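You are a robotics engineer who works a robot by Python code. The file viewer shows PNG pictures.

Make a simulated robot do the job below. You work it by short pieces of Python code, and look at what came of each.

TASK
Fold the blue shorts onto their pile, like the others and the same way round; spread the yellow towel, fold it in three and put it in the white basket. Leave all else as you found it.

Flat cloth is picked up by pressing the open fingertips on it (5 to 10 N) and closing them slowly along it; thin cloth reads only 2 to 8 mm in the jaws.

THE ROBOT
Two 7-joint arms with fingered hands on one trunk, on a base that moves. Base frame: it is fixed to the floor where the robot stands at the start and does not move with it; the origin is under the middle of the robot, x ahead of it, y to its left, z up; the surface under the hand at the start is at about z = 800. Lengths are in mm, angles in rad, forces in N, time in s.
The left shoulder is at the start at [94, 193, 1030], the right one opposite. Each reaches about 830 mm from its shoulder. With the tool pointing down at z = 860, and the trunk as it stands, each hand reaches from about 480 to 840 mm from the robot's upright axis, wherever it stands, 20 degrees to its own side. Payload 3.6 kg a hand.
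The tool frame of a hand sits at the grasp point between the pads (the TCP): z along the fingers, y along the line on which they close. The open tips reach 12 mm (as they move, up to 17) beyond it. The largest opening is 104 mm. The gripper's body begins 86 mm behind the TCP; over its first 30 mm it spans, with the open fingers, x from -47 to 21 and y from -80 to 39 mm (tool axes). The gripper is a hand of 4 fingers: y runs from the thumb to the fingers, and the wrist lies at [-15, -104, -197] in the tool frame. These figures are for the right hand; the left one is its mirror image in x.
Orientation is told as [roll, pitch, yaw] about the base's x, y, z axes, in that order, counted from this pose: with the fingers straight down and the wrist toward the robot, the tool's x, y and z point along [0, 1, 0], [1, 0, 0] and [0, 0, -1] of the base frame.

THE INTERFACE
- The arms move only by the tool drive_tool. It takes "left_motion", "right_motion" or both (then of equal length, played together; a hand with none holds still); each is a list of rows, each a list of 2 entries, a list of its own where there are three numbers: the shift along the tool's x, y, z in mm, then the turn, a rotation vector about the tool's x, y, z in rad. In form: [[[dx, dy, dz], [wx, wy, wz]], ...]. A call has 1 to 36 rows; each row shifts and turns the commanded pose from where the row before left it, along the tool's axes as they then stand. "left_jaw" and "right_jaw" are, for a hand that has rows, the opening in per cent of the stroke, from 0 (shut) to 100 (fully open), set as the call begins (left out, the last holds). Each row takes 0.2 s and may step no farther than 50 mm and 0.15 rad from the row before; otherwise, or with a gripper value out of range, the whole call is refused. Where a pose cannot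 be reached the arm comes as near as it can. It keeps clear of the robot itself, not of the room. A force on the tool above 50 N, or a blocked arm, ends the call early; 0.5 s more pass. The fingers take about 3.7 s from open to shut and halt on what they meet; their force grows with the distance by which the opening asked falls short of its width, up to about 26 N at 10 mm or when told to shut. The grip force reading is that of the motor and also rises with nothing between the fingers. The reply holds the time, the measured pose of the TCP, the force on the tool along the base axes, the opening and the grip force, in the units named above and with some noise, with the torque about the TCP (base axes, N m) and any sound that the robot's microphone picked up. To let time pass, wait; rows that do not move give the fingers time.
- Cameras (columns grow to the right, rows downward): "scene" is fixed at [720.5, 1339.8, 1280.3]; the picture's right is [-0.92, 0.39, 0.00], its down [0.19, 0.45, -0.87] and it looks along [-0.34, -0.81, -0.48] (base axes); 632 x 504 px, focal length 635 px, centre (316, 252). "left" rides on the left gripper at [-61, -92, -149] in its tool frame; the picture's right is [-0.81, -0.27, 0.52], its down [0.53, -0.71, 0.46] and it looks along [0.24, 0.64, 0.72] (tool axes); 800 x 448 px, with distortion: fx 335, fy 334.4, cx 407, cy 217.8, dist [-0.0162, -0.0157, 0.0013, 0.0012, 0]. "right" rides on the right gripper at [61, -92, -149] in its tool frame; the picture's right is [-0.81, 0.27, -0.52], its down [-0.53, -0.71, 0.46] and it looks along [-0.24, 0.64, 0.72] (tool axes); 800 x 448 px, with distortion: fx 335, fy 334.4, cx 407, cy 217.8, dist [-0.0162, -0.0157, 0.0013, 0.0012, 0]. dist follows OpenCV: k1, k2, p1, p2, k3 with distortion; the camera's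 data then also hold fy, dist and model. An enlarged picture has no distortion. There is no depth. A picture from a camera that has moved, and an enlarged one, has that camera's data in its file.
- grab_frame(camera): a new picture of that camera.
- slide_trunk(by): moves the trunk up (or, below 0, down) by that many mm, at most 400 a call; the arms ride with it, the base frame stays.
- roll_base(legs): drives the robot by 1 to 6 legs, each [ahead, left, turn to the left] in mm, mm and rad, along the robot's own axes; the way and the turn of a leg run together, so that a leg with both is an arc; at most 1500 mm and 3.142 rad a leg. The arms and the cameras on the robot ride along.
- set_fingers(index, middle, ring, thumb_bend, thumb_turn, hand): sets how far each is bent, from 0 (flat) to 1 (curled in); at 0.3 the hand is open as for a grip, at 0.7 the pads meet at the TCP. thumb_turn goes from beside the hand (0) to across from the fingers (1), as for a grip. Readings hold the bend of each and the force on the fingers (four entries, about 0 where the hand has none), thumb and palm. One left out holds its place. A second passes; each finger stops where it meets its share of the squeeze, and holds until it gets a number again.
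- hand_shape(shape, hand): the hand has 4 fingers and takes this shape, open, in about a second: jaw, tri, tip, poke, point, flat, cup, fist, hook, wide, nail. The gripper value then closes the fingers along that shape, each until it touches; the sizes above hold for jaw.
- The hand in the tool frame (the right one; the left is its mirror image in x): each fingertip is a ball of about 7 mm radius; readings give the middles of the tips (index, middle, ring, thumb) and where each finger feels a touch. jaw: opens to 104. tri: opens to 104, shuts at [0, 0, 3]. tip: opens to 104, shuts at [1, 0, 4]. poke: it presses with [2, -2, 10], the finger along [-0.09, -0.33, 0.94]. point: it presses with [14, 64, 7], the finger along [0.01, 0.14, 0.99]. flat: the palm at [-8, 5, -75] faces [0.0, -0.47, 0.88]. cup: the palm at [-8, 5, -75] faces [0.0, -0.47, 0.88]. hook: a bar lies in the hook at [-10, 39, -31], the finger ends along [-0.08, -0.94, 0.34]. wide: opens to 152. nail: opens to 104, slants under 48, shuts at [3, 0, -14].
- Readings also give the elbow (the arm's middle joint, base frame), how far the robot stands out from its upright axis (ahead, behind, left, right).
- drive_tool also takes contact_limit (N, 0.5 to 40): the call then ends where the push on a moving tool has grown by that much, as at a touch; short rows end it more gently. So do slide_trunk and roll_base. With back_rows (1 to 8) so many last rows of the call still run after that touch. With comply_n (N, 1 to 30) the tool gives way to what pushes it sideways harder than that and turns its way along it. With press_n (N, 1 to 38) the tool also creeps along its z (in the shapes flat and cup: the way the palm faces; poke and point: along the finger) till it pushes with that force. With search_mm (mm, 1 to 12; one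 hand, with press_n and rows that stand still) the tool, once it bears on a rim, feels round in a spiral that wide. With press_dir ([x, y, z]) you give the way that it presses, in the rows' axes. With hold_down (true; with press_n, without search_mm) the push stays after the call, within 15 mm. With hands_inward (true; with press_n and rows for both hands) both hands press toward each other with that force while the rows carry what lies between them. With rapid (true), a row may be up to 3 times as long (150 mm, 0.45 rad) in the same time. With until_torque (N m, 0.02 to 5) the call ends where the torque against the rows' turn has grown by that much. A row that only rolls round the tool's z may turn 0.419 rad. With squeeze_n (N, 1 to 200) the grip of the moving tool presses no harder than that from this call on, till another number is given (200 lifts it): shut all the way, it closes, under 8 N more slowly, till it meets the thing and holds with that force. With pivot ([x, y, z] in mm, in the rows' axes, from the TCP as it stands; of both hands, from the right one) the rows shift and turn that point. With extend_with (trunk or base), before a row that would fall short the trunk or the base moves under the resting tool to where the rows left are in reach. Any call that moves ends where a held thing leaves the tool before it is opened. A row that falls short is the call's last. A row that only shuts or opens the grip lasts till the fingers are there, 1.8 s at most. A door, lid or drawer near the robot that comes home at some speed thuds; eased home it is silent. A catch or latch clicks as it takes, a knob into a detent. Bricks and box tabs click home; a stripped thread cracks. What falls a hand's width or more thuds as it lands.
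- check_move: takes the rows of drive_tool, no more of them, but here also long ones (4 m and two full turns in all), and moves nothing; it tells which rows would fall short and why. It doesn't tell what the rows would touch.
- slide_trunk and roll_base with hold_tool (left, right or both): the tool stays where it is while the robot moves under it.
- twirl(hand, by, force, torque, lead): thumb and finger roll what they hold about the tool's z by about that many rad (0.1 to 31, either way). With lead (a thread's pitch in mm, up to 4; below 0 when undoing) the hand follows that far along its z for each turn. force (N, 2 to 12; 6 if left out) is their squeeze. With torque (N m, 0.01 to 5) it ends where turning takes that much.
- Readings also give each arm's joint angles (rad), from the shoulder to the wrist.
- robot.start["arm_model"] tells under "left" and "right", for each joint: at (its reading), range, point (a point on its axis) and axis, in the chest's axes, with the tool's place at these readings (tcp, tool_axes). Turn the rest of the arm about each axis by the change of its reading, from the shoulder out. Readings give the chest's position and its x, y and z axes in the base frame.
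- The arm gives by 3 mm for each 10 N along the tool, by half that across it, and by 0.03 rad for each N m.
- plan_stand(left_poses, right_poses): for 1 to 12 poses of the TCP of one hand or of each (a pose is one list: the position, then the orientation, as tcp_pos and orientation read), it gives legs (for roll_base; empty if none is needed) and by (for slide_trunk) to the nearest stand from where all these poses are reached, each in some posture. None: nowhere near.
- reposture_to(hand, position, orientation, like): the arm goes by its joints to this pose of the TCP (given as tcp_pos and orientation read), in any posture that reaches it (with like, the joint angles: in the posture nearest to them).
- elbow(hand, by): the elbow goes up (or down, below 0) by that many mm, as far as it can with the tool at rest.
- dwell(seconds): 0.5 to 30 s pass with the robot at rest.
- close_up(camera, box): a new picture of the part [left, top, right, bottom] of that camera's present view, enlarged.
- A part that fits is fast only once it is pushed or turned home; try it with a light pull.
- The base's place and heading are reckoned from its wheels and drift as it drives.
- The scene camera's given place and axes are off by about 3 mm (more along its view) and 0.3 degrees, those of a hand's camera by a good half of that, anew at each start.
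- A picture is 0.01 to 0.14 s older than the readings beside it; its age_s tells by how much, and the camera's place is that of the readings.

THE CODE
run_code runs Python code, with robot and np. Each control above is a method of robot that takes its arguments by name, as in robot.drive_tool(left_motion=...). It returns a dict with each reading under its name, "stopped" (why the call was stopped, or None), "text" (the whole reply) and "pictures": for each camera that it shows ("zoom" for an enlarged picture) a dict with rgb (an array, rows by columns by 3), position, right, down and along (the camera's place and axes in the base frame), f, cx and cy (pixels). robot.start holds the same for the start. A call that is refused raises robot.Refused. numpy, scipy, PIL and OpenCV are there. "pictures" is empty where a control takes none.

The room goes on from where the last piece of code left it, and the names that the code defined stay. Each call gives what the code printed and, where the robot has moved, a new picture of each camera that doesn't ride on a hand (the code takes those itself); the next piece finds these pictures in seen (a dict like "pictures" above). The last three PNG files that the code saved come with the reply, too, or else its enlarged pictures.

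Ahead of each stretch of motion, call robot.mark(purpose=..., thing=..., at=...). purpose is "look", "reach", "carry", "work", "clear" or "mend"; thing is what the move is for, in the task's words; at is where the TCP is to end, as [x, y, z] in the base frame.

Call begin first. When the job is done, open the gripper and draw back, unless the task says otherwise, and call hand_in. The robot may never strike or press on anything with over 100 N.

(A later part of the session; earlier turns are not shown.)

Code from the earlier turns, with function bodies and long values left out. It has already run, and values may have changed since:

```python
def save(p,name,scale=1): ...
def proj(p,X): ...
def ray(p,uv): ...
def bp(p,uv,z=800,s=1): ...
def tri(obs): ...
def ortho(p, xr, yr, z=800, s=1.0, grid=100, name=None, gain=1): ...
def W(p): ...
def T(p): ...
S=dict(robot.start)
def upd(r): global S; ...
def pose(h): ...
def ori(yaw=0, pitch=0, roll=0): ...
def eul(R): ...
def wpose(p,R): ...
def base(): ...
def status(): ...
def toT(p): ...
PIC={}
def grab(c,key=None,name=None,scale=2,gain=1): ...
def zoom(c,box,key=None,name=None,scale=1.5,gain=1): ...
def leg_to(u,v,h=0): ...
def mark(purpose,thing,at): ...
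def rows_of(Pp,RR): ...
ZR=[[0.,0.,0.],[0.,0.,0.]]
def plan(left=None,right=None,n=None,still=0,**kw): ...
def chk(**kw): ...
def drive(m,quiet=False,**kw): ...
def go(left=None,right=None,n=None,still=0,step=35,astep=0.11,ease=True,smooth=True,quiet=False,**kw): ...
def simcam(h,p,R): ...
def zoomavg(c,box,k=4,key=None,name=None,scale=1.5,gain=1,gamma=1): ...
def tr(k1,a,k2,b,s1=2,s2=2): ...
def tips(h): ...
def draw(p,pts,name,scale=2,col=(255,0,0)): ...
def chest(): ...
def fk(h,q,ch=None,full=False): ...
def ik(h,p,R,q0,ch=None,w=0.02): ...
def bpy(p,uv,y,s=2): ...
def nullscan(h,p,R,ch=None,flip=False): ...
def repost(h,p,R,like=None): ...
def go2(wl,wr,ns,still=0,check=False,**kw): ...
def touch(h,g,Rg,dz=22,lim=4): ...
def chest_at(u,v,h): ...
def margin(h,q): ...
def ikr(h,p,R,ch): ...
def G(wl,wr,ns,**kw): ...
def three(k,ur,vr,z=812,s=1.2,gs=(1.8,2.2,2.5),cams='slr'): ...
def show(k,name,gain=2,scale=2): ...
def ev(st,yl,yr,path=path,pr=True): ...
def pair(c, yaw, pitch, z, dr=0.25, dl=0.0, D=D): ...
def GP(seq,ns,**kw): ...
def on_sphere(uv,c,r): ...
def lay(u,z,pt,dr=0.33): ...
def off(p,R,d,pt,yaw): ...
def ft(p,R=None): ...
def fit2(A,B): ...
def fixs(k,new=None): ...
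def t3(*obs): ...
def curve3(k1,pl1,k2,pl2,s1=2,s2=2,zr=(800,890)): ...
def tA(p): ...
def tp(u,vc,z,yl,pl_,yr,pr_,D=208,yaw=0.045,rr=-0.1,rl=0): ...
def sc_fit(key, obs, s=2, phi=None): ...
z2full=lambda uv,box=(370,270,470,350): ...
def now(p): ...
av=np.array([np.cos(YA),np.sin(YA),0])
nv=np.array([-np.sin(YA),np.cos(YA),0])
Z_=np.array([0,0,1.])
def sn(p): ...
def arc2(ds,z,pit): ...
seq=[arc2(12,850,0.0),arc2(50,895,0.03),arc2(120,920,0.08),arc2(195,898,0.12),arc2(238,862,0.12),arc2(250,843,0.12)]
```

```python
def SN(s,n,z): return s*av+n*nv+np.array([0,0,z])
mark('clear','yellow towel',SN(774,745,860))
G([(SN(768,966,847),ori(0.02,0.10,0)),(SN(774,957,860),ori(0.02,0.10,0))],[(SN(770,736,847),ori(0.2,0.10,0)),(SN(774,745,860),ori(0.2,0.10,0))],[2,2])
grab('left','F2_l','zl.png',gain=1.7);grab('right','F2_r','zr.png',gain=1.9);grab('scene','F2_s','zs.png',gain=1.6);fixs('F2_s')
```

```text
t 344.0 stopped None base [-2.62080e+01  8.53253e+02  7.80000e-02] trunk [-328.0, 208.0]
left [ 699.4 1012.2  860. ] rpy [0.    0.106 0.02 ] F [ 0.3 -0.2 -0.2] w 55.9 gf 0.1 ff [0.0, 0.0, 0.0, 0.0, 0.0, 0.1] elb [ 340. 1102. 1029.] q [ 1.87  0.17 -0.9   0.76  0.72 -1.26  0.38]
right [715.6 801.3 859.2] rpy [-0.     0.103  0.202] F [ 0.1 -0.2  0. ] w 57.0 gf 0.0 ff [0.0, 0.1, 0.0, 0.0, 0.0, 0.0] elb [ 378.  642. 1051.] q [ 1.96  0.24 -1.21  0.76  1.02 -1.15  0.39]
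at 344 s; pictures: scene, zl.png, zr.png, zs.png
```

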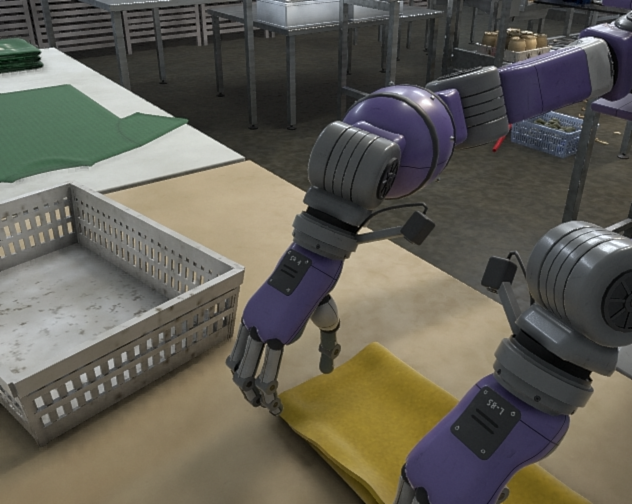

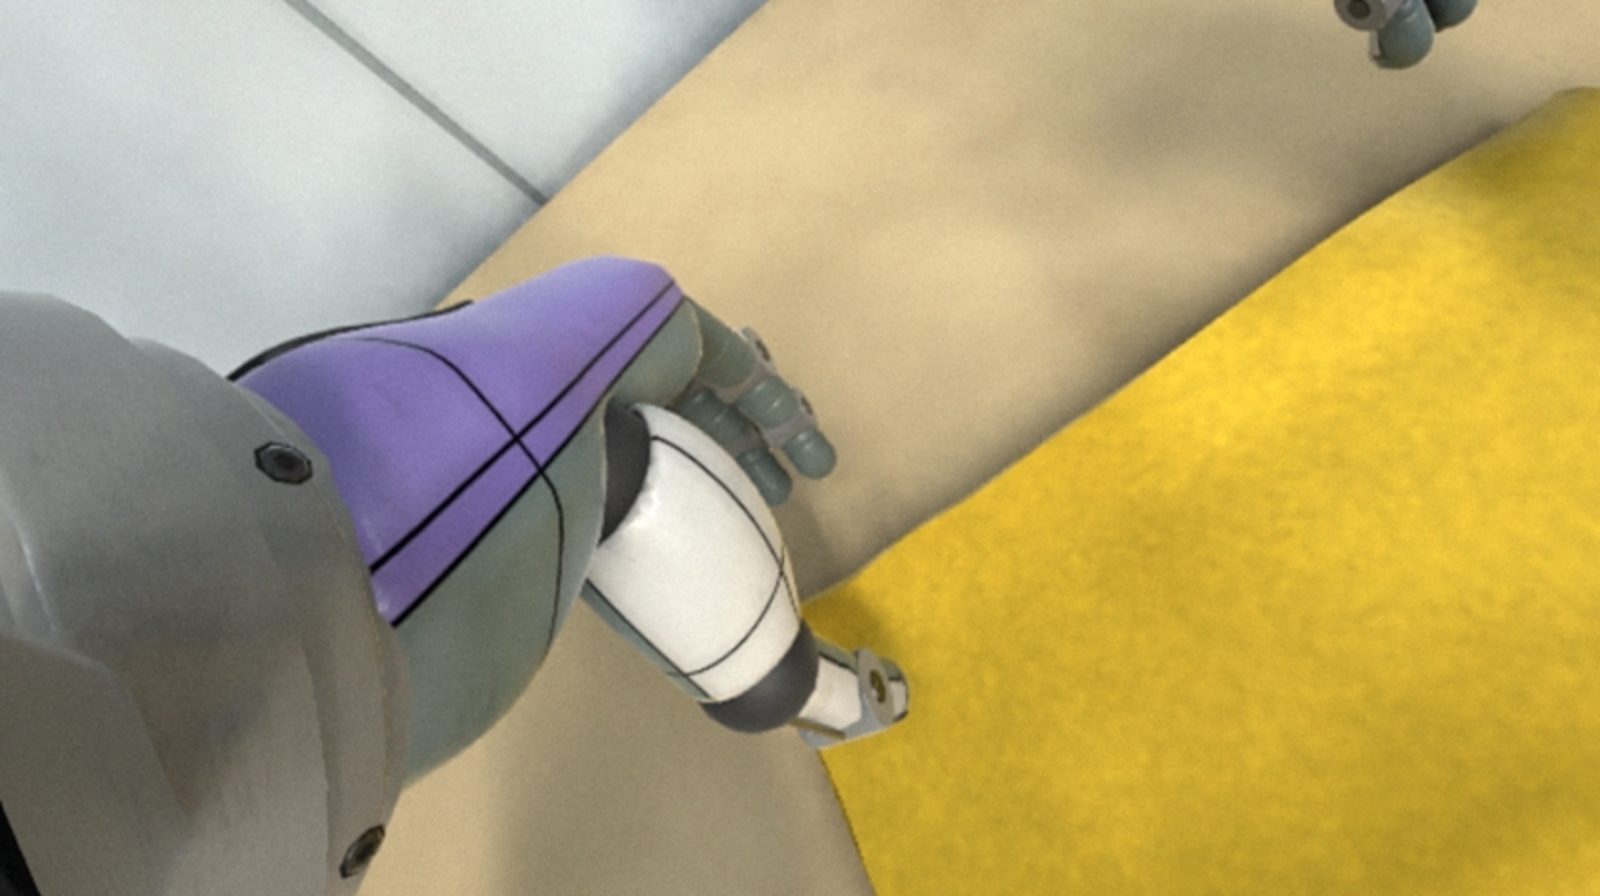

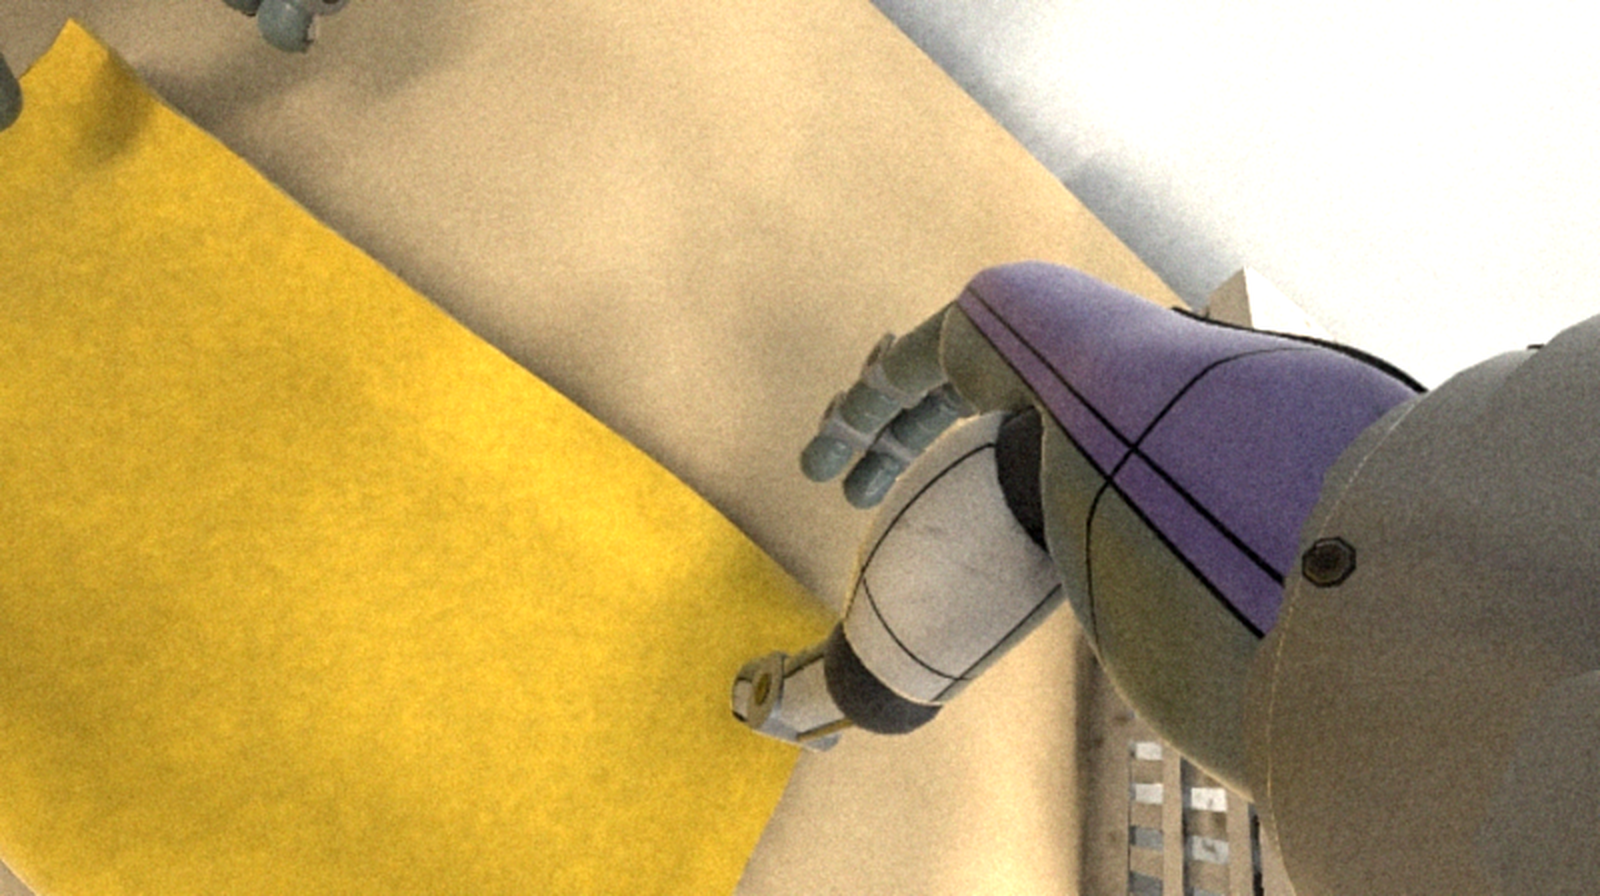

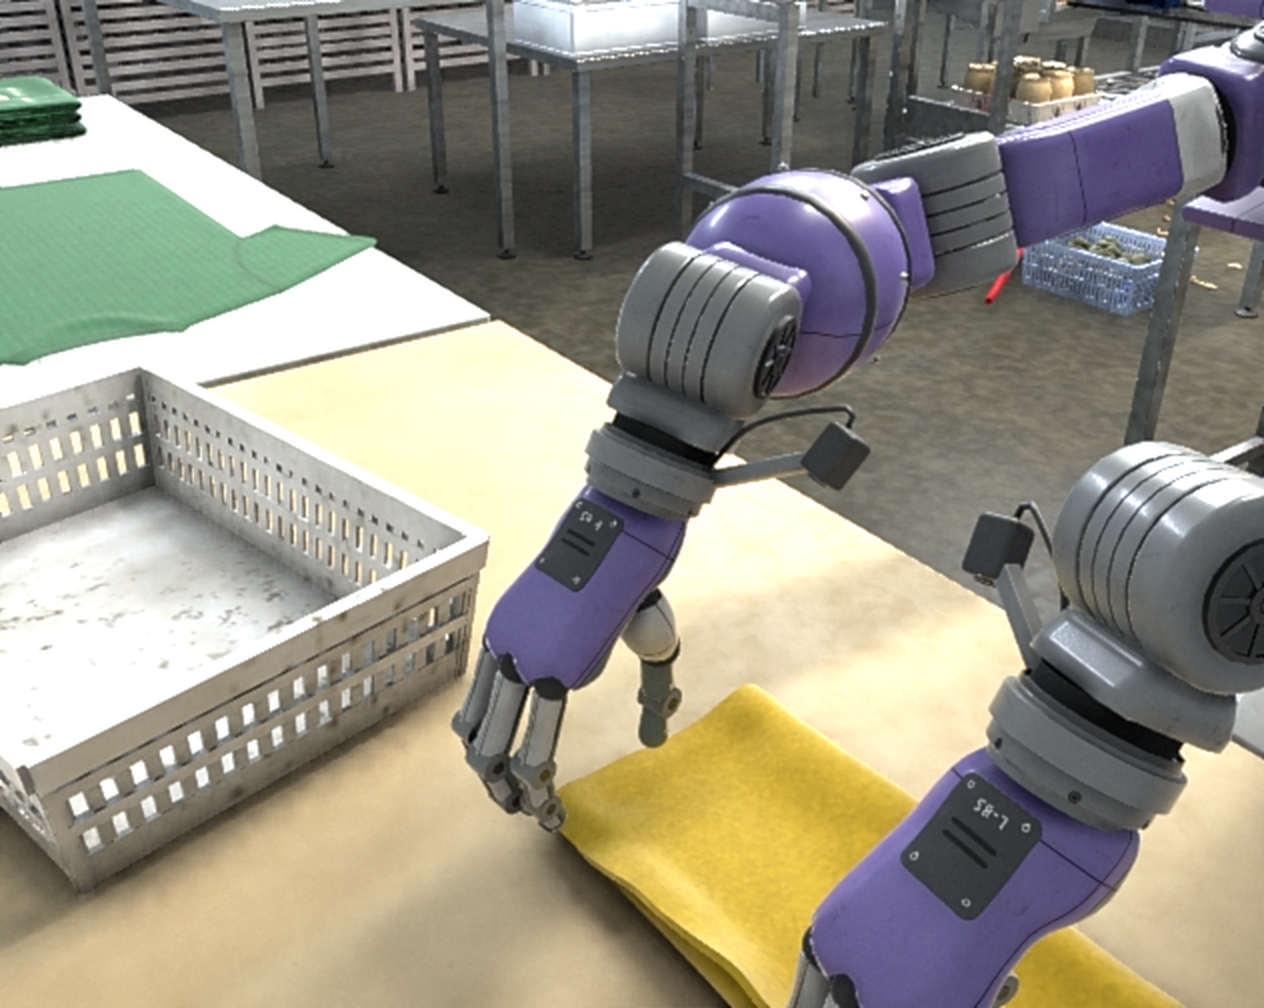

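```python
zoomavg('scene',[250,330,470,504],key='F2_z',name='zz.png',gain=1.6,k=4,scale=2)
print('left far',[sn(bp(PIC['F2_l'],q,822,2)) for q in [(810,598),(950,508),(1150,362),(1380,200),(1565,90)]])
print('right far',[sn(bp(PIC['F2_r'],q,822,2)) for q in [(835,615),(660,463),(420,295),(200,128),(72,18)]])
print('sides',[sn(bp(PIC['F2_l'],q,818,2)) for q in [(822,755),(872,892)]],[sn(bp(PIC['F2_r'],q,818,2)) for q in [(798,755),(735,892)]])
for uvs in [((1150,362),(420,295))]:
    pass
three('F2',(520,860),(700,1100),z=822,s=3,gs=20)
```

```text
left far [array([785., 979., 822.]), array([785., 923., 822.]), array([788., 849., 822.]), array([790., 774., 822.]), array([786., 718., 822.])]
right far [array([784., 715., 822.]), array([789., 791., 822.]), array([784., 878., 822.]), array([783., 953., 822.]), array([ 784., 1006.,  822.])]
sides [array([741., 997., 818.]), array([703., 998., 818.])] [array([741., 704., 818.]), array([702., 704., 818.])]
Traceback (most recent call last):
  File "code153", line 7, in <module>
    three('F2',(520,860),(700,1100),z=822,s=3,gs=20)
    ~~~~~^^^^^^^^^^^^^^^^^^^^^^^^^^^^^^^^^^^^^^^^^^^
  File "code82", line 7, in three
    ims=[ortho(PIC[k+'_'+c],ur,vr,z=z,s=s,gain=gs['slr'.index(c)]) for c in cams]
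                                               ~~^^^^^^^^^^^^^^^^
TypeError: 'int' object is not subscriptable
at 344 s; pictures: zz.png
```

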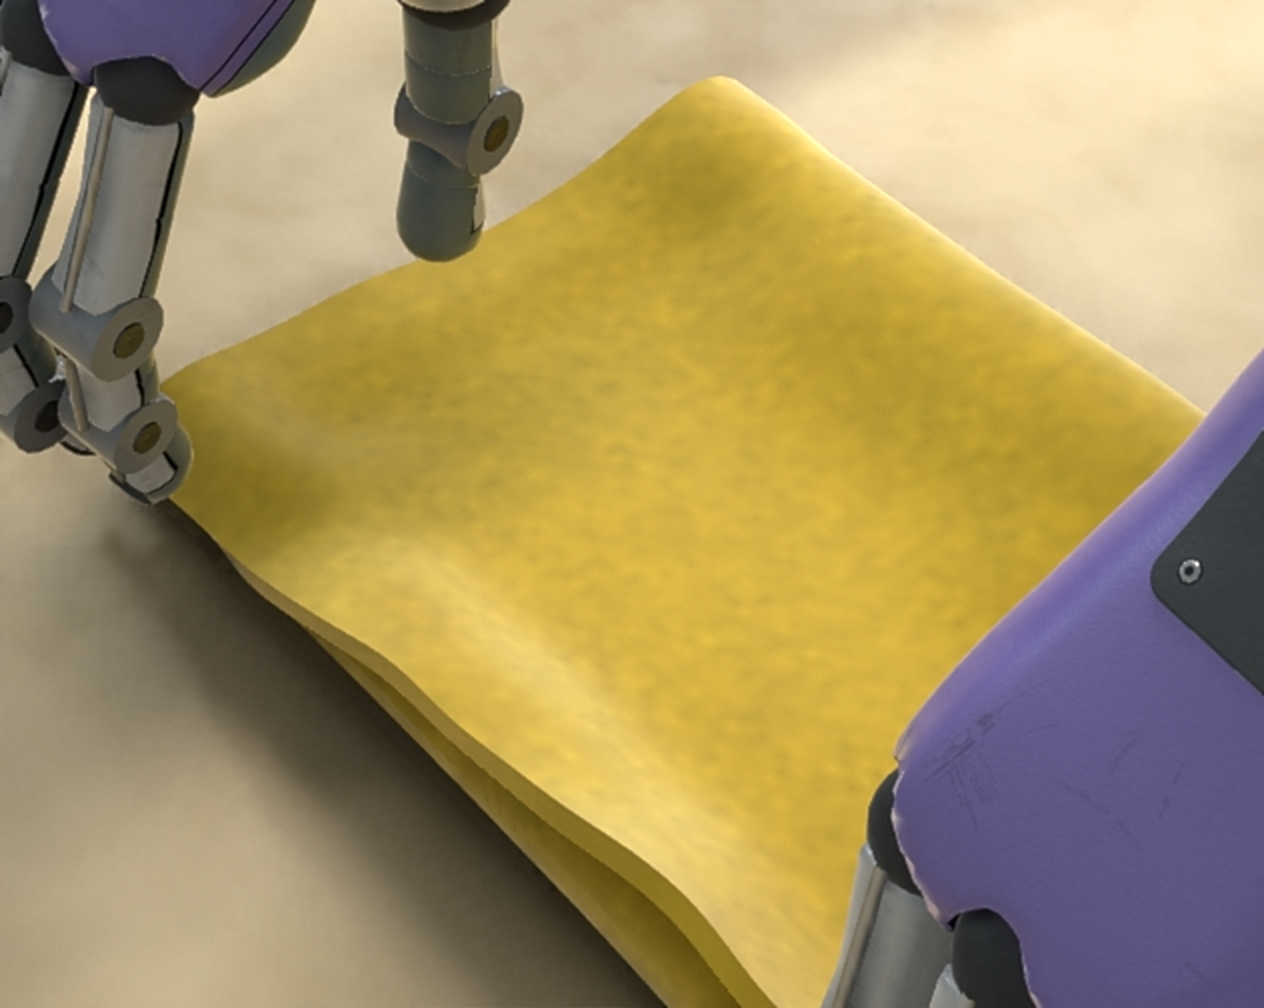

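```python
print(S['text'][-900:])
BC=np.array([884,474.5,0]);BY=0.30
ba=np.array([np.cos(BY),np.sin(BY),0]);bn=np.array([-np.sin(BY),np.cos(BY),0])
def bpair(a,z,pit,dl=-0.055,dr=0.125,c=0,D=200):
    p=BC+a*ba+c*bn+z*Z_
    return (p+bn*D/2,ori(BY+dl,pit,0)),(p-bn*D/2,ori(BY+dr,pit,0))
ql=np.array(S['left_joints'] if 'left_joints' in S else [1.87,0.17,-0.9,0.76,0.72,-1.26,0.38]);qr=np.array([1.96,0.24,-1.21,0.76,1.02,-1.15,0.39])
for st in [(160,260,0.3),(155,300,0.25),(150,350,0.2),(145,400,0.15)]:
    ch=chest_at(*st);print(st)
    for a,z,pit in [(-85,1060,-0.45),(-85,940,-0.3),(40,835,-0.1),(40,835,-0.25),(60,850,-0.3)]:
        L,R_=bpair(a,z,pit)
        a1=ik('left',L[0],L[1],ql,ch);a2=ik('right',R_[0],R_[1],qr,ch)
        print('  ',a,z,pit,np.round(a1[0],2),round(a1[1],1),np.round(a2[0],2),round(a2[1],1))
```

```text
0]
right_tcp_pos: [526.3, 936.6, 859.2]
right_orientation: [0.0, 0.103, 0.419]
right_ft_force: [0.1, -0.2, 0.0]
right_torque: [0.03, 0.02, 0.02]
right_grip_width: 57.0
right_gripper_force: 0.0
right_shape: jaw
right_bend: [0.48, 0.48, 0.48, 0.49, 1.0]
right_finger forces: [0.0, 0.1, 0.0, 0.0, 0.0, 0.0]
right_fingertips: [[5.7, 35.8, 3.6], [-10.4, 36.2, 4.5], [-28.5, 36.0, 0.1], [-0.5, -36.2, 2.8]]
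right_joint angles: [1.965, 0.237, -1.211, 0.759, 1.025, -1.148, 0.386]
right_elbow: [231.0, 708.0, 1051.0]
left joints allow a turn about the tool's z of: [0.524, -0.698]
right joints allow a turn about the tool's z of: [0.698, -0.349]
trunk travel left (down, up): [-328.0, 208.0]
robot x, y, heading: [-209.3, 827.6, 0.295]
stands out: [810.0, 280.0, 300.0, 310.0]
chest position: [-148.4, 842.9, 1107.1]
chest axes: [[0.8037, 0.2442, -0.5426], [-0.2907, 0.9568, -0.0001], [0.5191, 0.1578, 0.84]]
(160, 260, 0.3)
   -85 1060 -0.45 [ 1.8   0.44 -0.76  1.75  0.44 -1.5   0.74] 0.0 [ 1.97  0.63 -1.01  1.76  0.66 -1.31  0.85] 0.0
   -85 940 -0.3 [ 1.62  0.46 -0.82  1.7   0.42 -1.41  0.76] 0.0 [ 1.8   0.63 -1.09  1.71  0.62 -1.23  0.87] 0.0
   40 835 -0.1 [ 1.94 -0.02 -0.9   0.28  0.7  -0.81  0.26] 0.3 [ 1.96  0.04 -1.18  0.3   1.04 -0.77  0.16] 0.2
   40 835 -0.25 [ 1.76  0.16 -0.93  0.75  0.49 -0.83  0.53] 0.0 [ 1.85  0.25 -1.22  0.76  0.78 -0.72  0.52] 0.0
   60 850 -0.3 [ 1.82  0.11 -0.94  0.61  0.51 -0.73  0.49] 0.0 [ 1.89  0.19 -1.22  0.61  0.83 -0.64  0.45] 0.0
(155, 300, 0.25)
   -85 1060 -0.45 [ 1.8   0.42 -0.78  1.79  0.39 -1.58  0.79] 0.0 [ 1.96  0.66 -1.    1.76  0.71 -1.26  0.79] 0.0
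   -85 940 -0.3 [ 1.62  0.44 -0.84  1.74  0.37 -1.48  0.83] 0.0 [ 1.8   0.66 -1.09  1.71  0.67 -1.17  0.81] 0.0
   40 835 -0.1 [ 1.85  0.08 -0.94  0.57  0.6  -0.94  0.47] 0.0 [ 1.96  0.04 -1.15  0.28  1.08 -0.76  0.06] 0.3
   40 835 -0.25 [ 1.73  0.19 -0.93  0.86  0.41 -0.91  0.64] 0.0 [ 1.85  0.26 -1.21  0.75  0.85 -0.7   0.42] 0.0
   60 850 -0.3 [ 1.78  0.15 -0.94  0.75  0.41 -0.83  0.62] 0.0 [ 1.89  0.19 -1.2   0.6   0.9  -0.62  0.34] 0.0
(150, 350, 0.2)
   -85 1060 -0.45 [ 1.81  0.37 -0.81  1.81  0.33 -1.66  0.86] 0.0 [ 1.95  0.72 -0.99  1.75  0.79 -1.19  0.71] 0.0
   -85 940 -0.3 [ 1.62  0.39 -0.86  1.76  0.31 -1.56  0.9 ] 0.0 [ 1.8   0.71 -1.08  1.7   0.74 -1.11  0.72] 0.0
   40 835 -0.1 [ 1.82  0.1  -0.95  0.7   0.52 -1.02  0.6 ] 0.0 [ 1.96  0.06 -1.11  0.27  1.13 -0.76 -0.06] 0.4
   40 835 -0.25 [ 1.71  0.18 -0.94  0.94  0.34 -0.99  0.75] 0.0 [ 1.85  0.28 -1.19  0.74  0.93 -0.68  0.29] 0.0
   60 850 -0.3 [ 1.75  0.15 -0.95  0.84  0.32 -0.91  0.74] 0.0 [ 1.88  0.21 -1.17  0.59  0.99 -0.61  0.19] 0.0
(145, 400, 0.15)
   -85 1060 -0.45 [ 1.83  0.31 -0.85  1.8   0.27 -1.73  0.91] 0.0 [ 1.94  0.77 -0.98  1.72  0.87 -1.12  0.61] 0.0
   -85 940 -0.3 [ 1.64  0.33 -0.9   1.76  0.25 -1.63  0.96] 0.0 [ 1.8   0.76 -1.07  1.67  0.83 -1.04  0.62] 0.0
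   40 835 -0.1 [ 1.81  0.09 -0.97  0.75  0.47 -1.08  0.71] 0.0 [ 1.97  0.06 -1.05  0.2   1.19 -0.76 -0.22] 3.0
   40 835 -0.25 [ 1.7   0.16 -0.96  0.97  0.28 -1.05  0.84] 0.0 [ 1.85  0.29 -1.15  0.69  1.05 -0.66  0.12] 0.0
   60 850 -0.3 [ 1.74  0.14 -0.96  0.88  0.26 -0.98  0.84] 0.0 [ 1.89  0.2  -1.11  0.51  1.12 -0.6  -0.03] 0.1
at 344 s; pictures: none, as the robot has not moved
```

```python
Rl=ori(0.02,0.08,0);Rr=ori(0.18,0.08,0)
gl=SN(763,951,0);gr=SN(763,753,0)
mark('reach','yellow towel',gr+[0,0,817])
G([(gl+[0,0,836],Rl)],[(gr+[0,0,836],Rr)],[3])
go(left=[(gl+[0,0,808],Rl)],right=[(gr+[0,0,808],Rr)],step=4,contact_limit=4,ease=False)
print([sn(t) for t in tips('left')],[sn(t) for t in tips('right')])
grab('left','G2_l','zl.png',gain=1.7);grab('right','G2_r','zr.png',gain=1.9);zoomavg('scene',[250,330,470,504],key='G2_z',name='zz.png',gain=1.6,k=2,scale=2)
```

```text
t 345.0 stopped None base [-2.62080e+01  8.53253e+02  7.80000e-02] trunk [-328.0, 208.0]
left [ 689.8 1004.9  835.2] rpy [0.005 0.077 0.02 ] F [ 0.6 -0.1 -0.2] w 55.9 gf 0.0 ff [0.0, 0.1, 0.0, 0.0, 0.0, 0.1] elb [ 331. 1114. 1004.] q [ 1.78  0.21 -0.91  0.9   0.67 -1.25  0.46]
right [704.4 807.6 836.2] rpy [-0.002  0.08   0.179] F [ 0.1 -0.4  0.3] w 57.0 gf 0.0 ff [0.0, 0.0, 0.0, 0.0, 0.1, 0.0] elb [ 373.  625. 1039.] q [ 1.93  0.29 -1.29  0.9   1.   -1.11  0.53]
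["stopped in row 8 (left hand): the force on the tool changed by as much as was asked; the commanded pose now lies on the row's line, as far along as the tool got"]
t 347.1 stopped stopped in row 8 (left hand): the force on the tool changed by as much as was asked; the commanded pose now lies on the row's line, as far along as the tool got base [-2.62080e+01  8.53253e+02  7.80000e-02] trunk [-328.0, 208.0]
left [ 689.4 1005.6  817.1] rpy [-0.002  0.084  0.02 ] F [ 1.  -0.   2.3] w 55.9 gf 0.1 ff [0.1, 0.1, 0.0, 0.0, 0.0, 0.0] elb [ 329. 1111.  997.] q [ 1.76  0.2  -0.91  0.87  0.67 -1.21  0.45]
right [704.3 808.2 816.9] rpy [-0.002  0.084  0.179] F [ 1.2 -0.4  2.9] w 57.7 gf 0.1 ff [0.0, 0.1, 0.0, 0.0, 0.0, 0.0] elb [ 372.  630. 1029.] q [ 1.9   0.28 -1.28  0.87  0.98 -1.08  0.52]
[array([799., 943., 810.]), array([799., 960., 811.]), array([800., 977., 814.]), array([727., 953., 817.])] [array([797., 762., 810.]), array([799., 747., 809.]), array([802., 729., 814.]), array([727., 749., 817.])]
at 347 s; pictures: scene, zl.png, zr.png, zz.png
```

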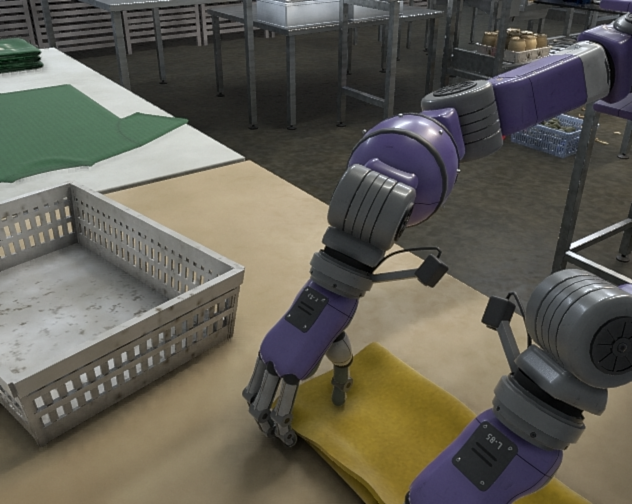

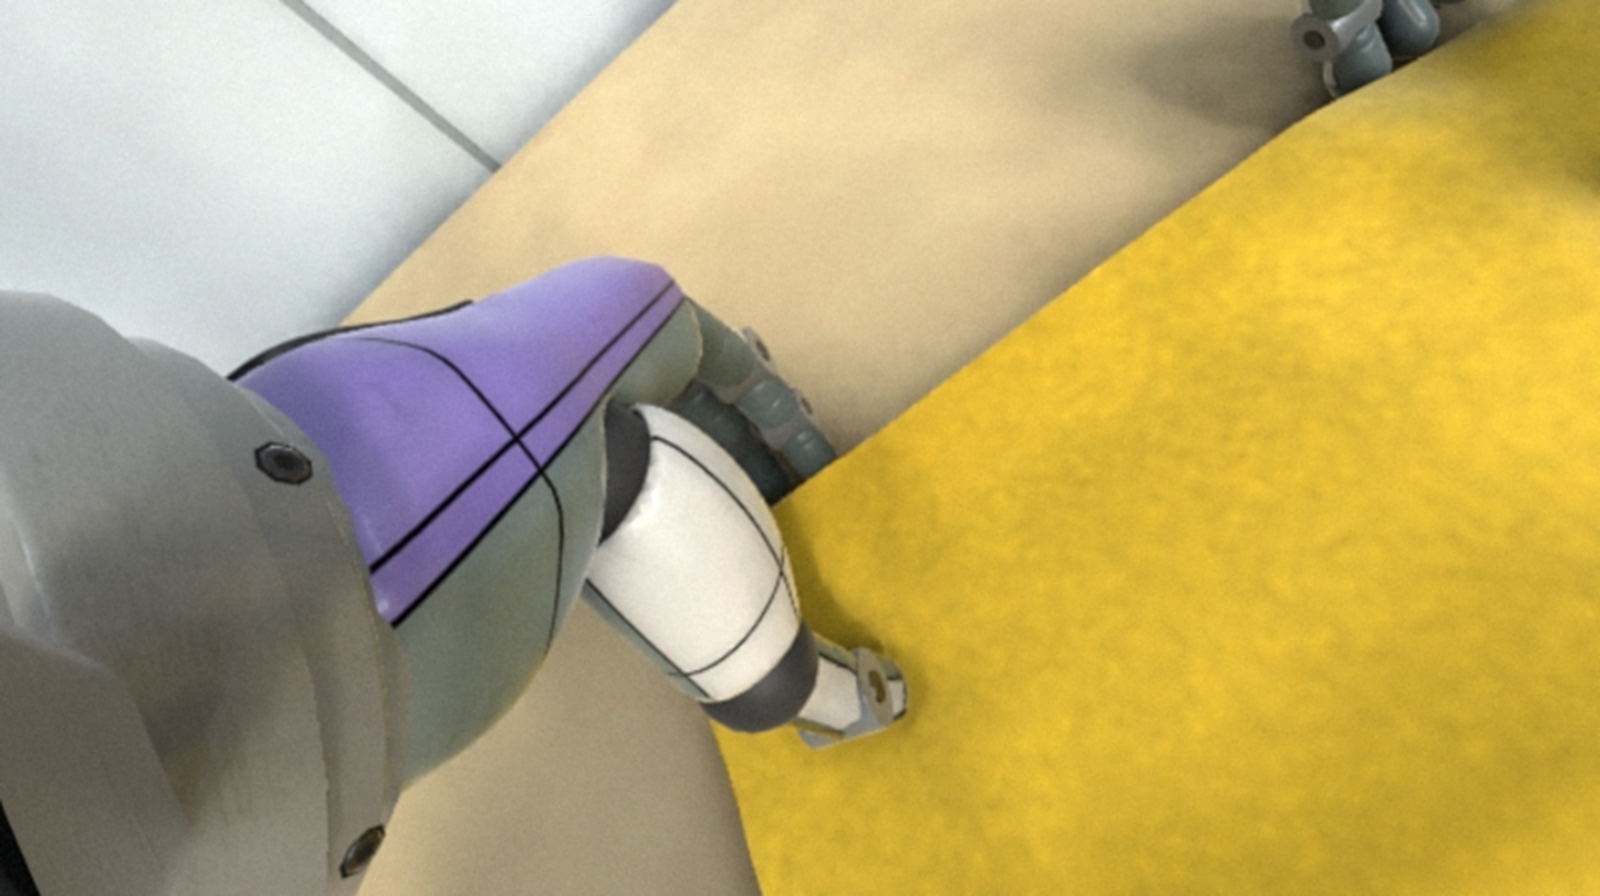

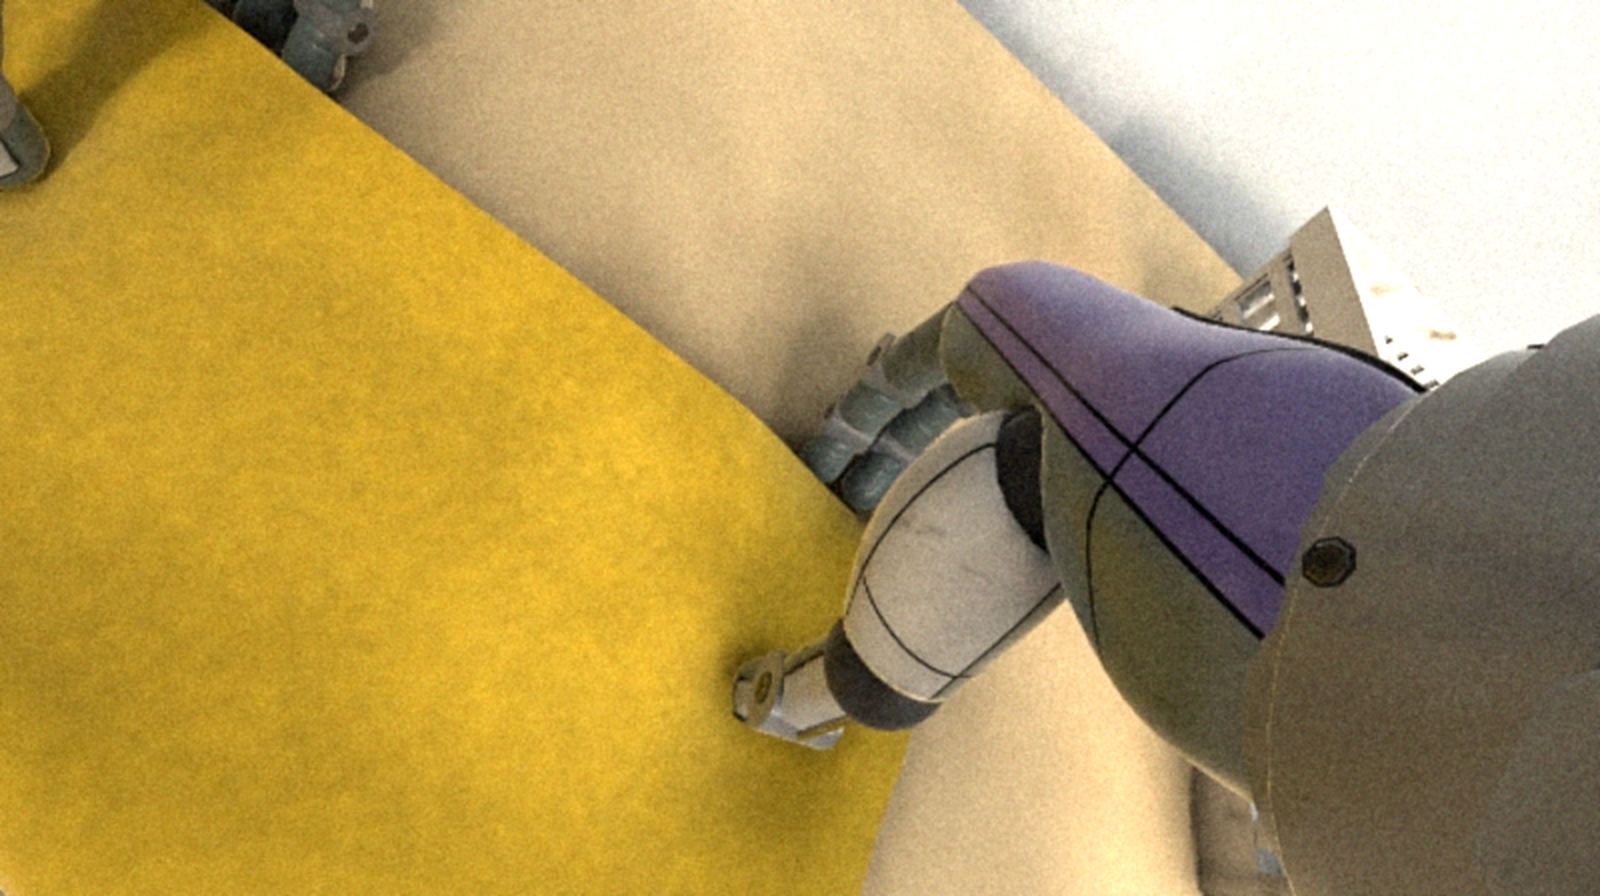

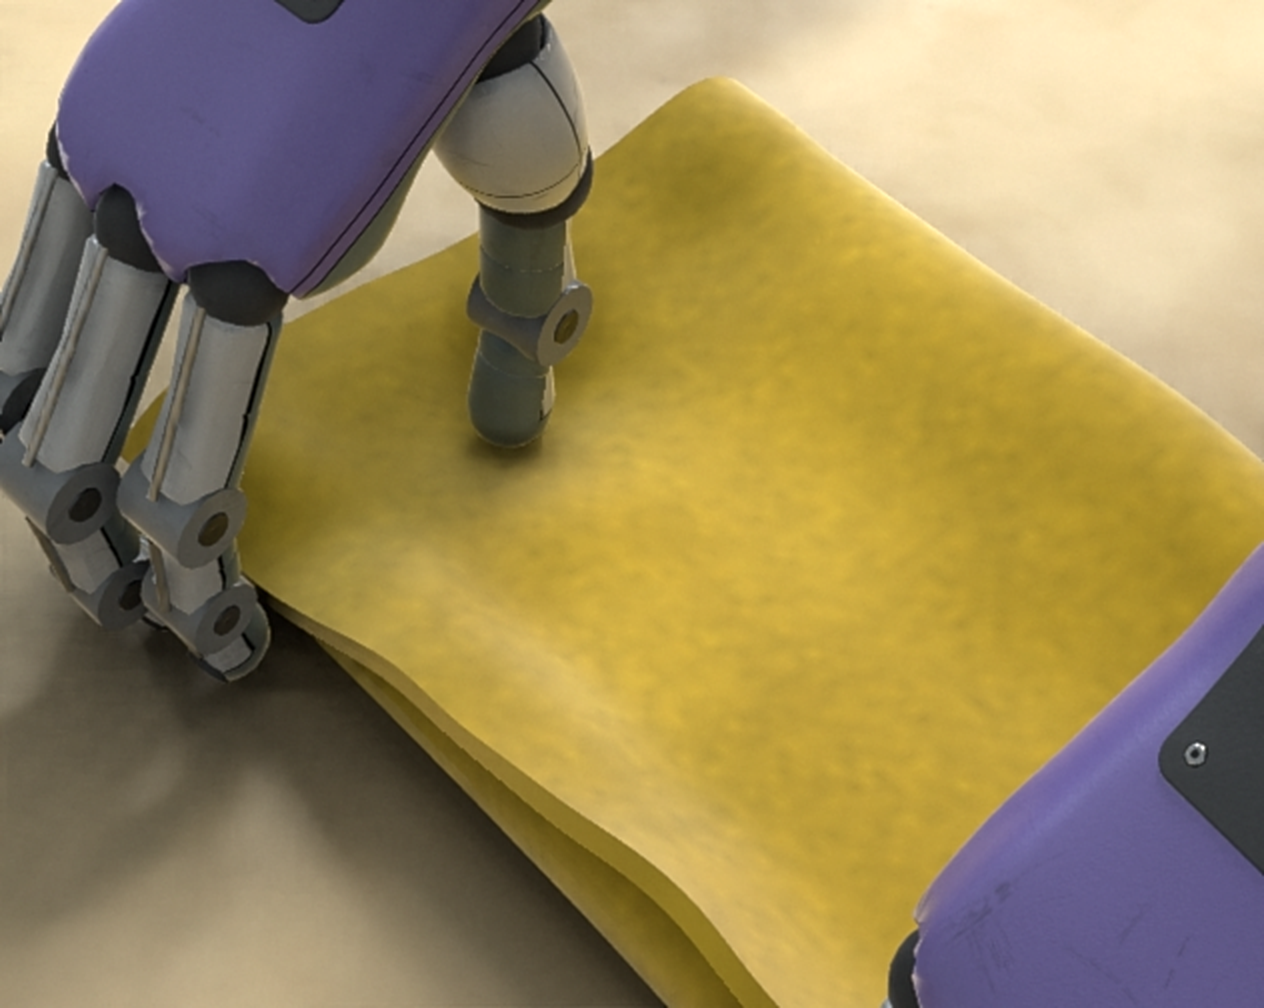

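```python
row=[[0,0,2.2],[-0.06,0,0]]
drive({'left_motion':[row]+[ZR]*4,'right_motion':[row]+[ZR]*4},left_jaw=0,right_jaw=0,press_n=6)
print([sn(t) for t in tips('left')],[sn(t) for t in tips('right')])
grab('left','H2_l','zl.png',gain=1.7);grab('right','H2_r','zr.png',gain=1.9);zoomavg('scene',[250,330,470,504],key='H2_z',name='zz.png',gain=1.6,k=2,scale=2)
```

```text
t 348.6 stopped None base [-2.62080e+01  8.53253e+02  7.80000e-02] trunk [-328.0, 208.0]
left [ 688.6 1005.2  818.7] rpy [-0.003  0.023  0.02 ] F [ 0.  -0.4  6. ] w 26.3 gf 0.1 ff [0.1, 0.0, 0.0, 0.0, 0.1, 0.0] elb [ 321. 1123.  986.] q [ 1.72  0.24 -0.91  0.97  0.63 -1.19  0.5 ]
right [702.4 808.6 818.1] rpy [0.005 0.026 0.179] F [-1.9 -0.2  7. ] w 25.2 gf 0.0 ff [0.1, 0.0, 0.0, 0.0, 0.0, 0.0] elb [ 369.  614. 1023.] q [ 1.87  0.33 -1.29  0.97  0.92 -1.05  0.6 ]
[array([774., 944., 813.]), array([778., 961., 815.]), array([778., 977., 818.]), array([728., 954., 817.])] [array([774., 762., 813.]), array([776., 744., 814.]), array([779., 727., 818.]), array([730., 749., 815.])]
at 350 s; pictures: scene, zl.png, zr.png, zz.png
```

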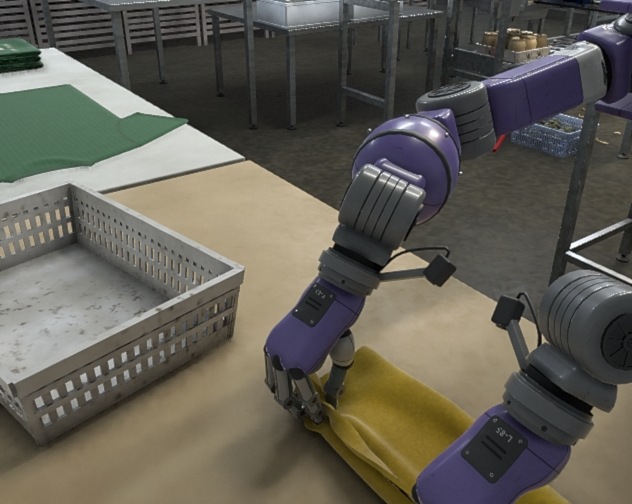

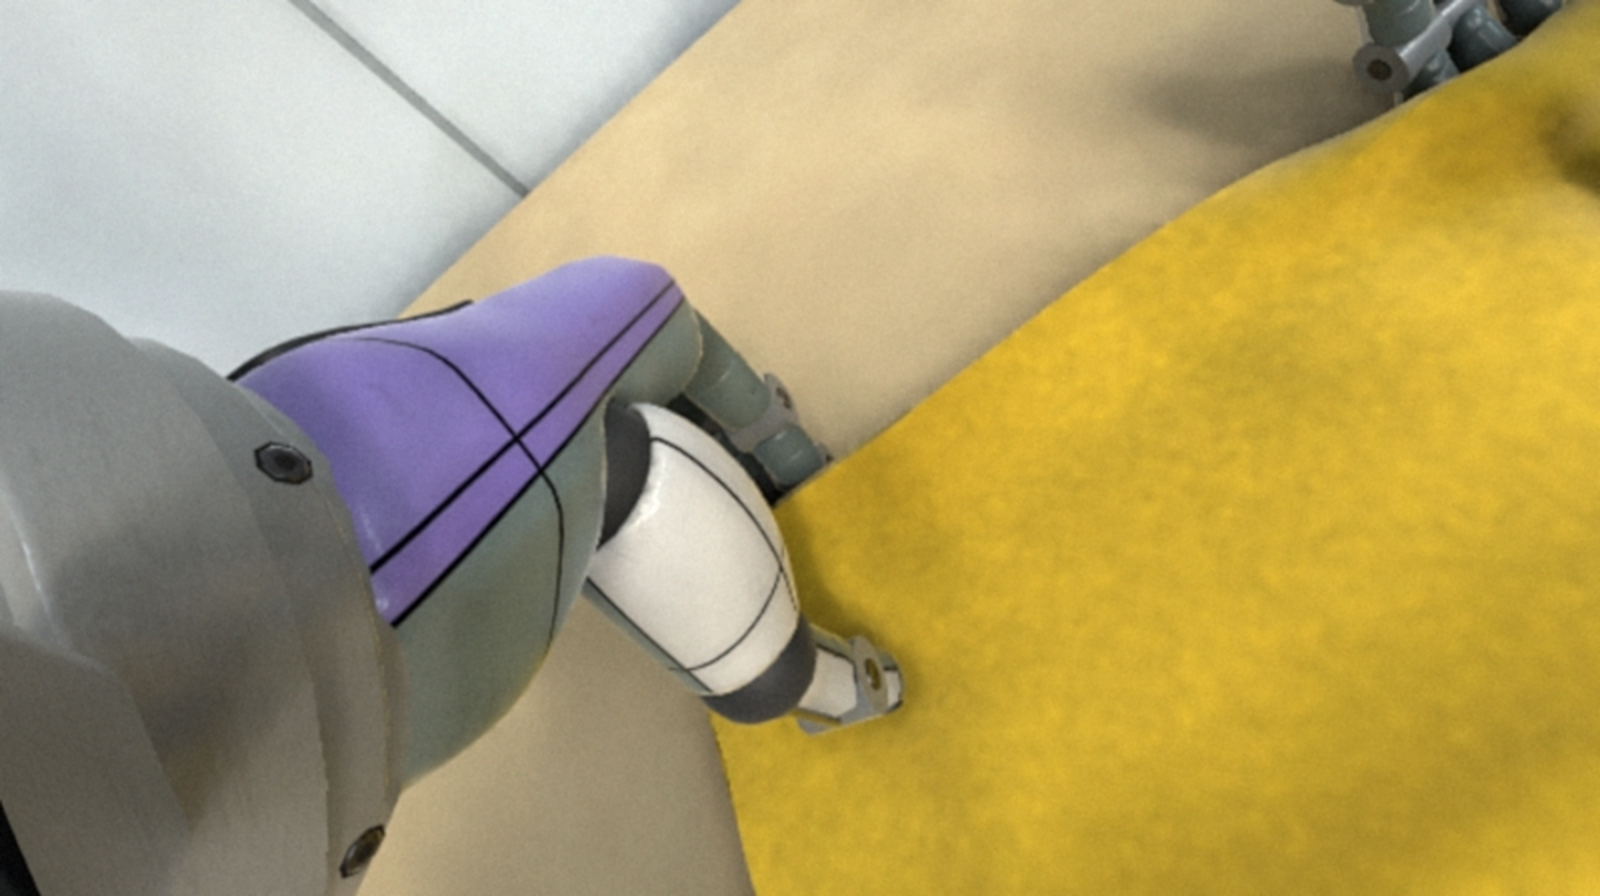

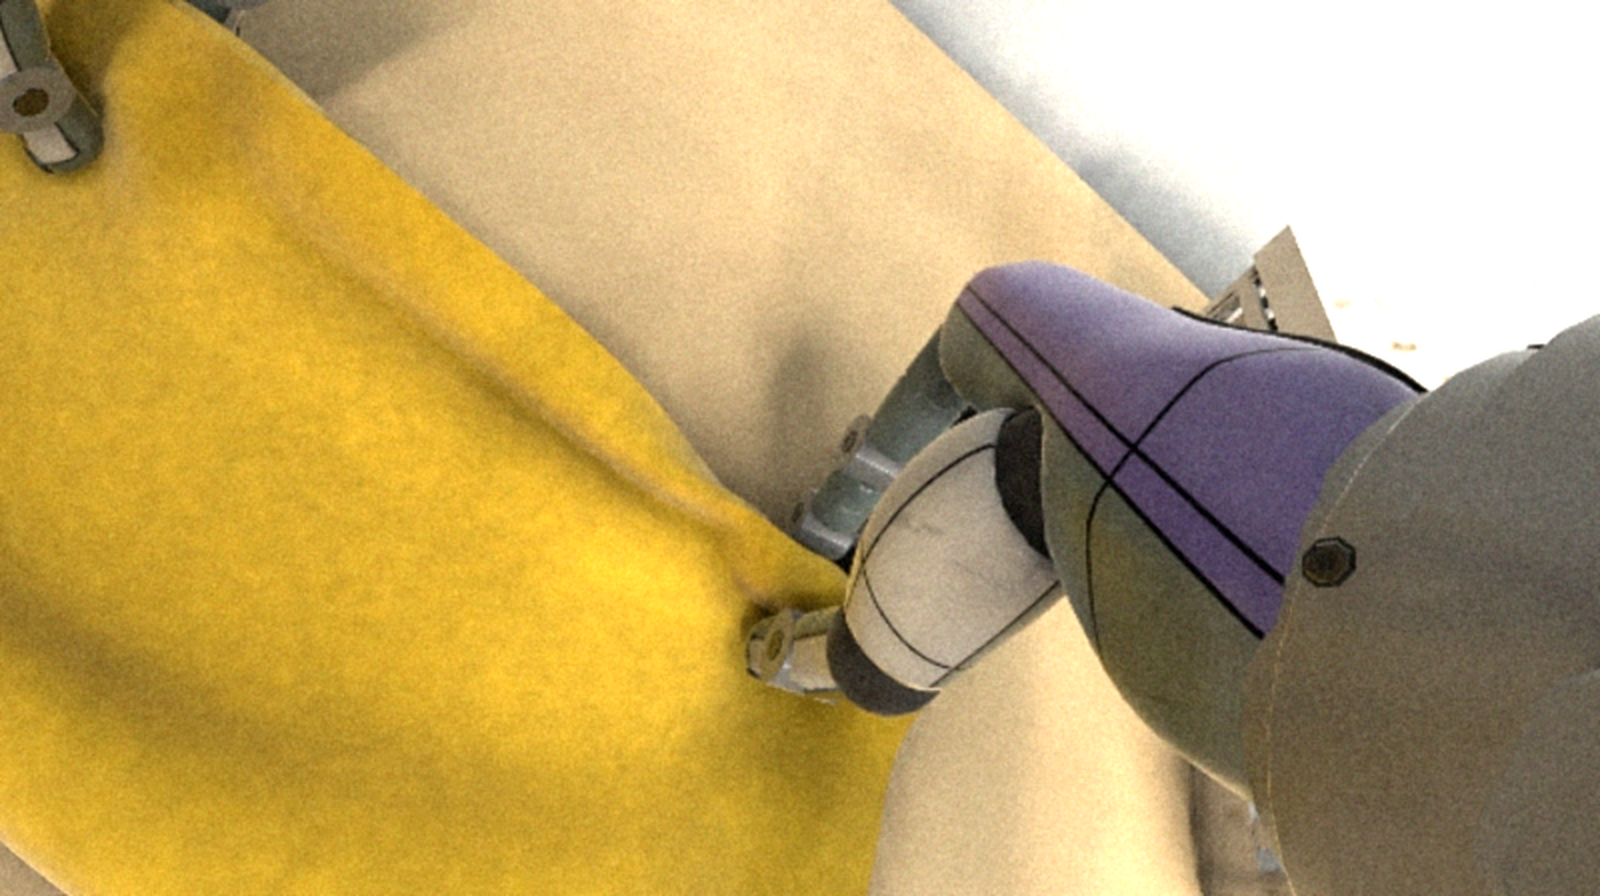

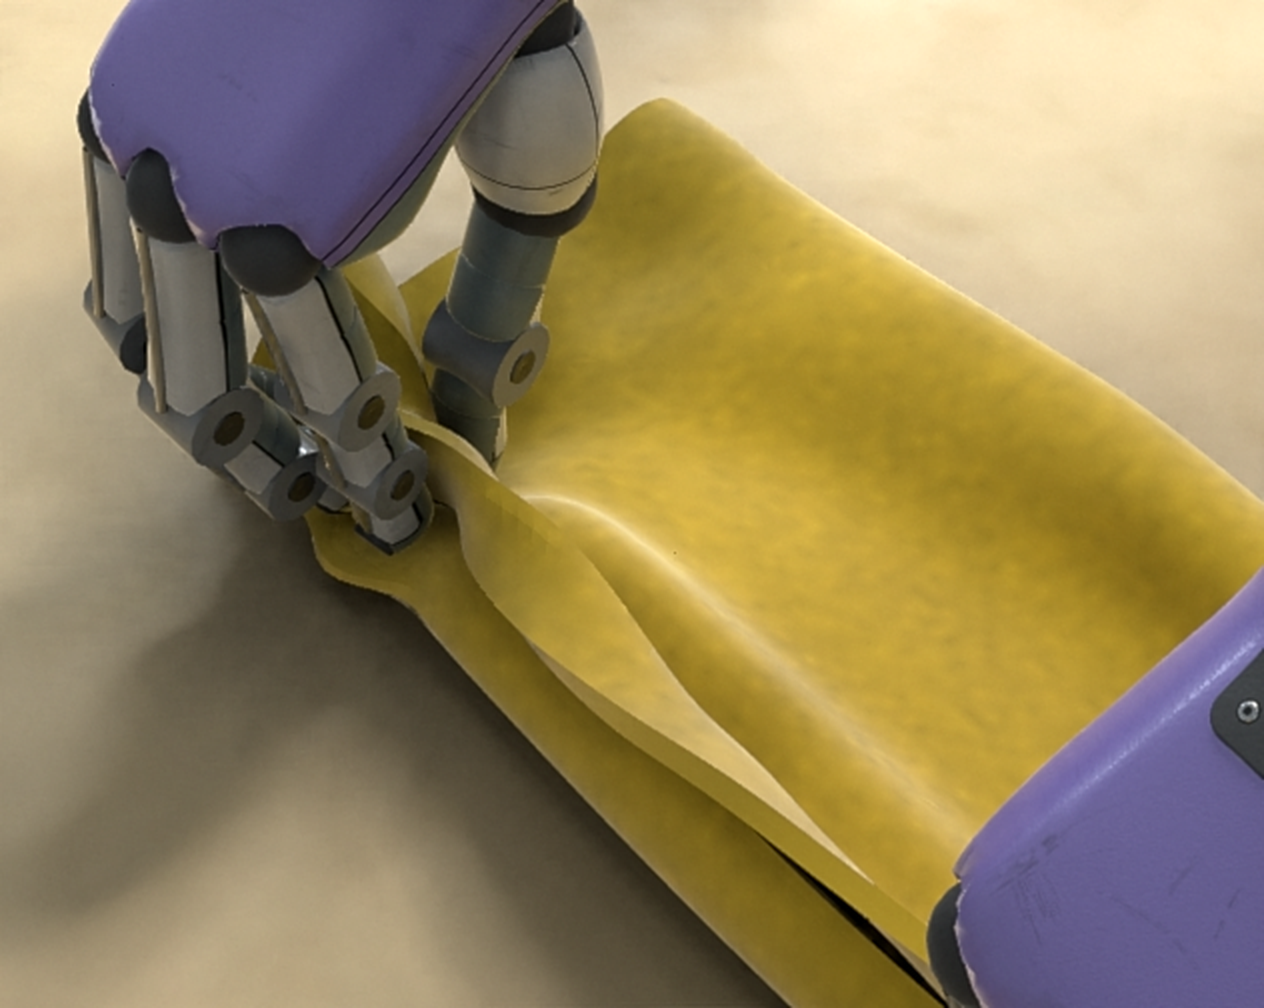

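```python
r=upd(robot.grab_frame(camera='scene'));status()
print([sn(t) for t in tips('left')],[sn(t) for t in tips('right')])
grab('left','I2_l','zl.png',gain=1.7);grab('right','I2_r','zr.png',gain=1.9);zoomavg('scene',[260,350,410,470],key='I2_z',name='zz.png',gain=1.8,k=4,scale=2)
```

```text
t 348.6 stopped None base [-2.62080e+01  8.53253e+02  7.80000e-02] trunk [-328.0, 208.0]
left [ 688.6 1005.2  818.7] rpy [-0.003  0.023  0.02 ] F [ 0.  -0.4  6. ] w 26.3 gf 0.1 ff [0.1, 0.0, 0.0, 0.0, 0.1, 0.0] elb [ 321. 1123.  986.] q [ 1.72  0.24 -0.91  0.97  0.63 -1.19  0.5 ]
right [702.4 808.6 818.1] rpy [0.005 0.026 0.179] F [-1.9 -0.2  7. ] w 25.2 gf 0.0 ff [0.1, 0.0, 0.0, 0.0, 0.0, 0.0] elb [ 369.  614. 1023.] q [ 1.87  0.33 -1.29  0.97  0.92 -1.05  0.6 ]
[array([774., 944., 813.]), array([778., 961., 815.]), array([778., 977., 818.]), array([728., 954., 817.])] [array([774., 762., 813.]), array([776., 744., 814.]), array([779., 727., 818.]), array([730., 749., 815.])]
at 350 s; pictures: zl.png, zr.png, zz.png
```

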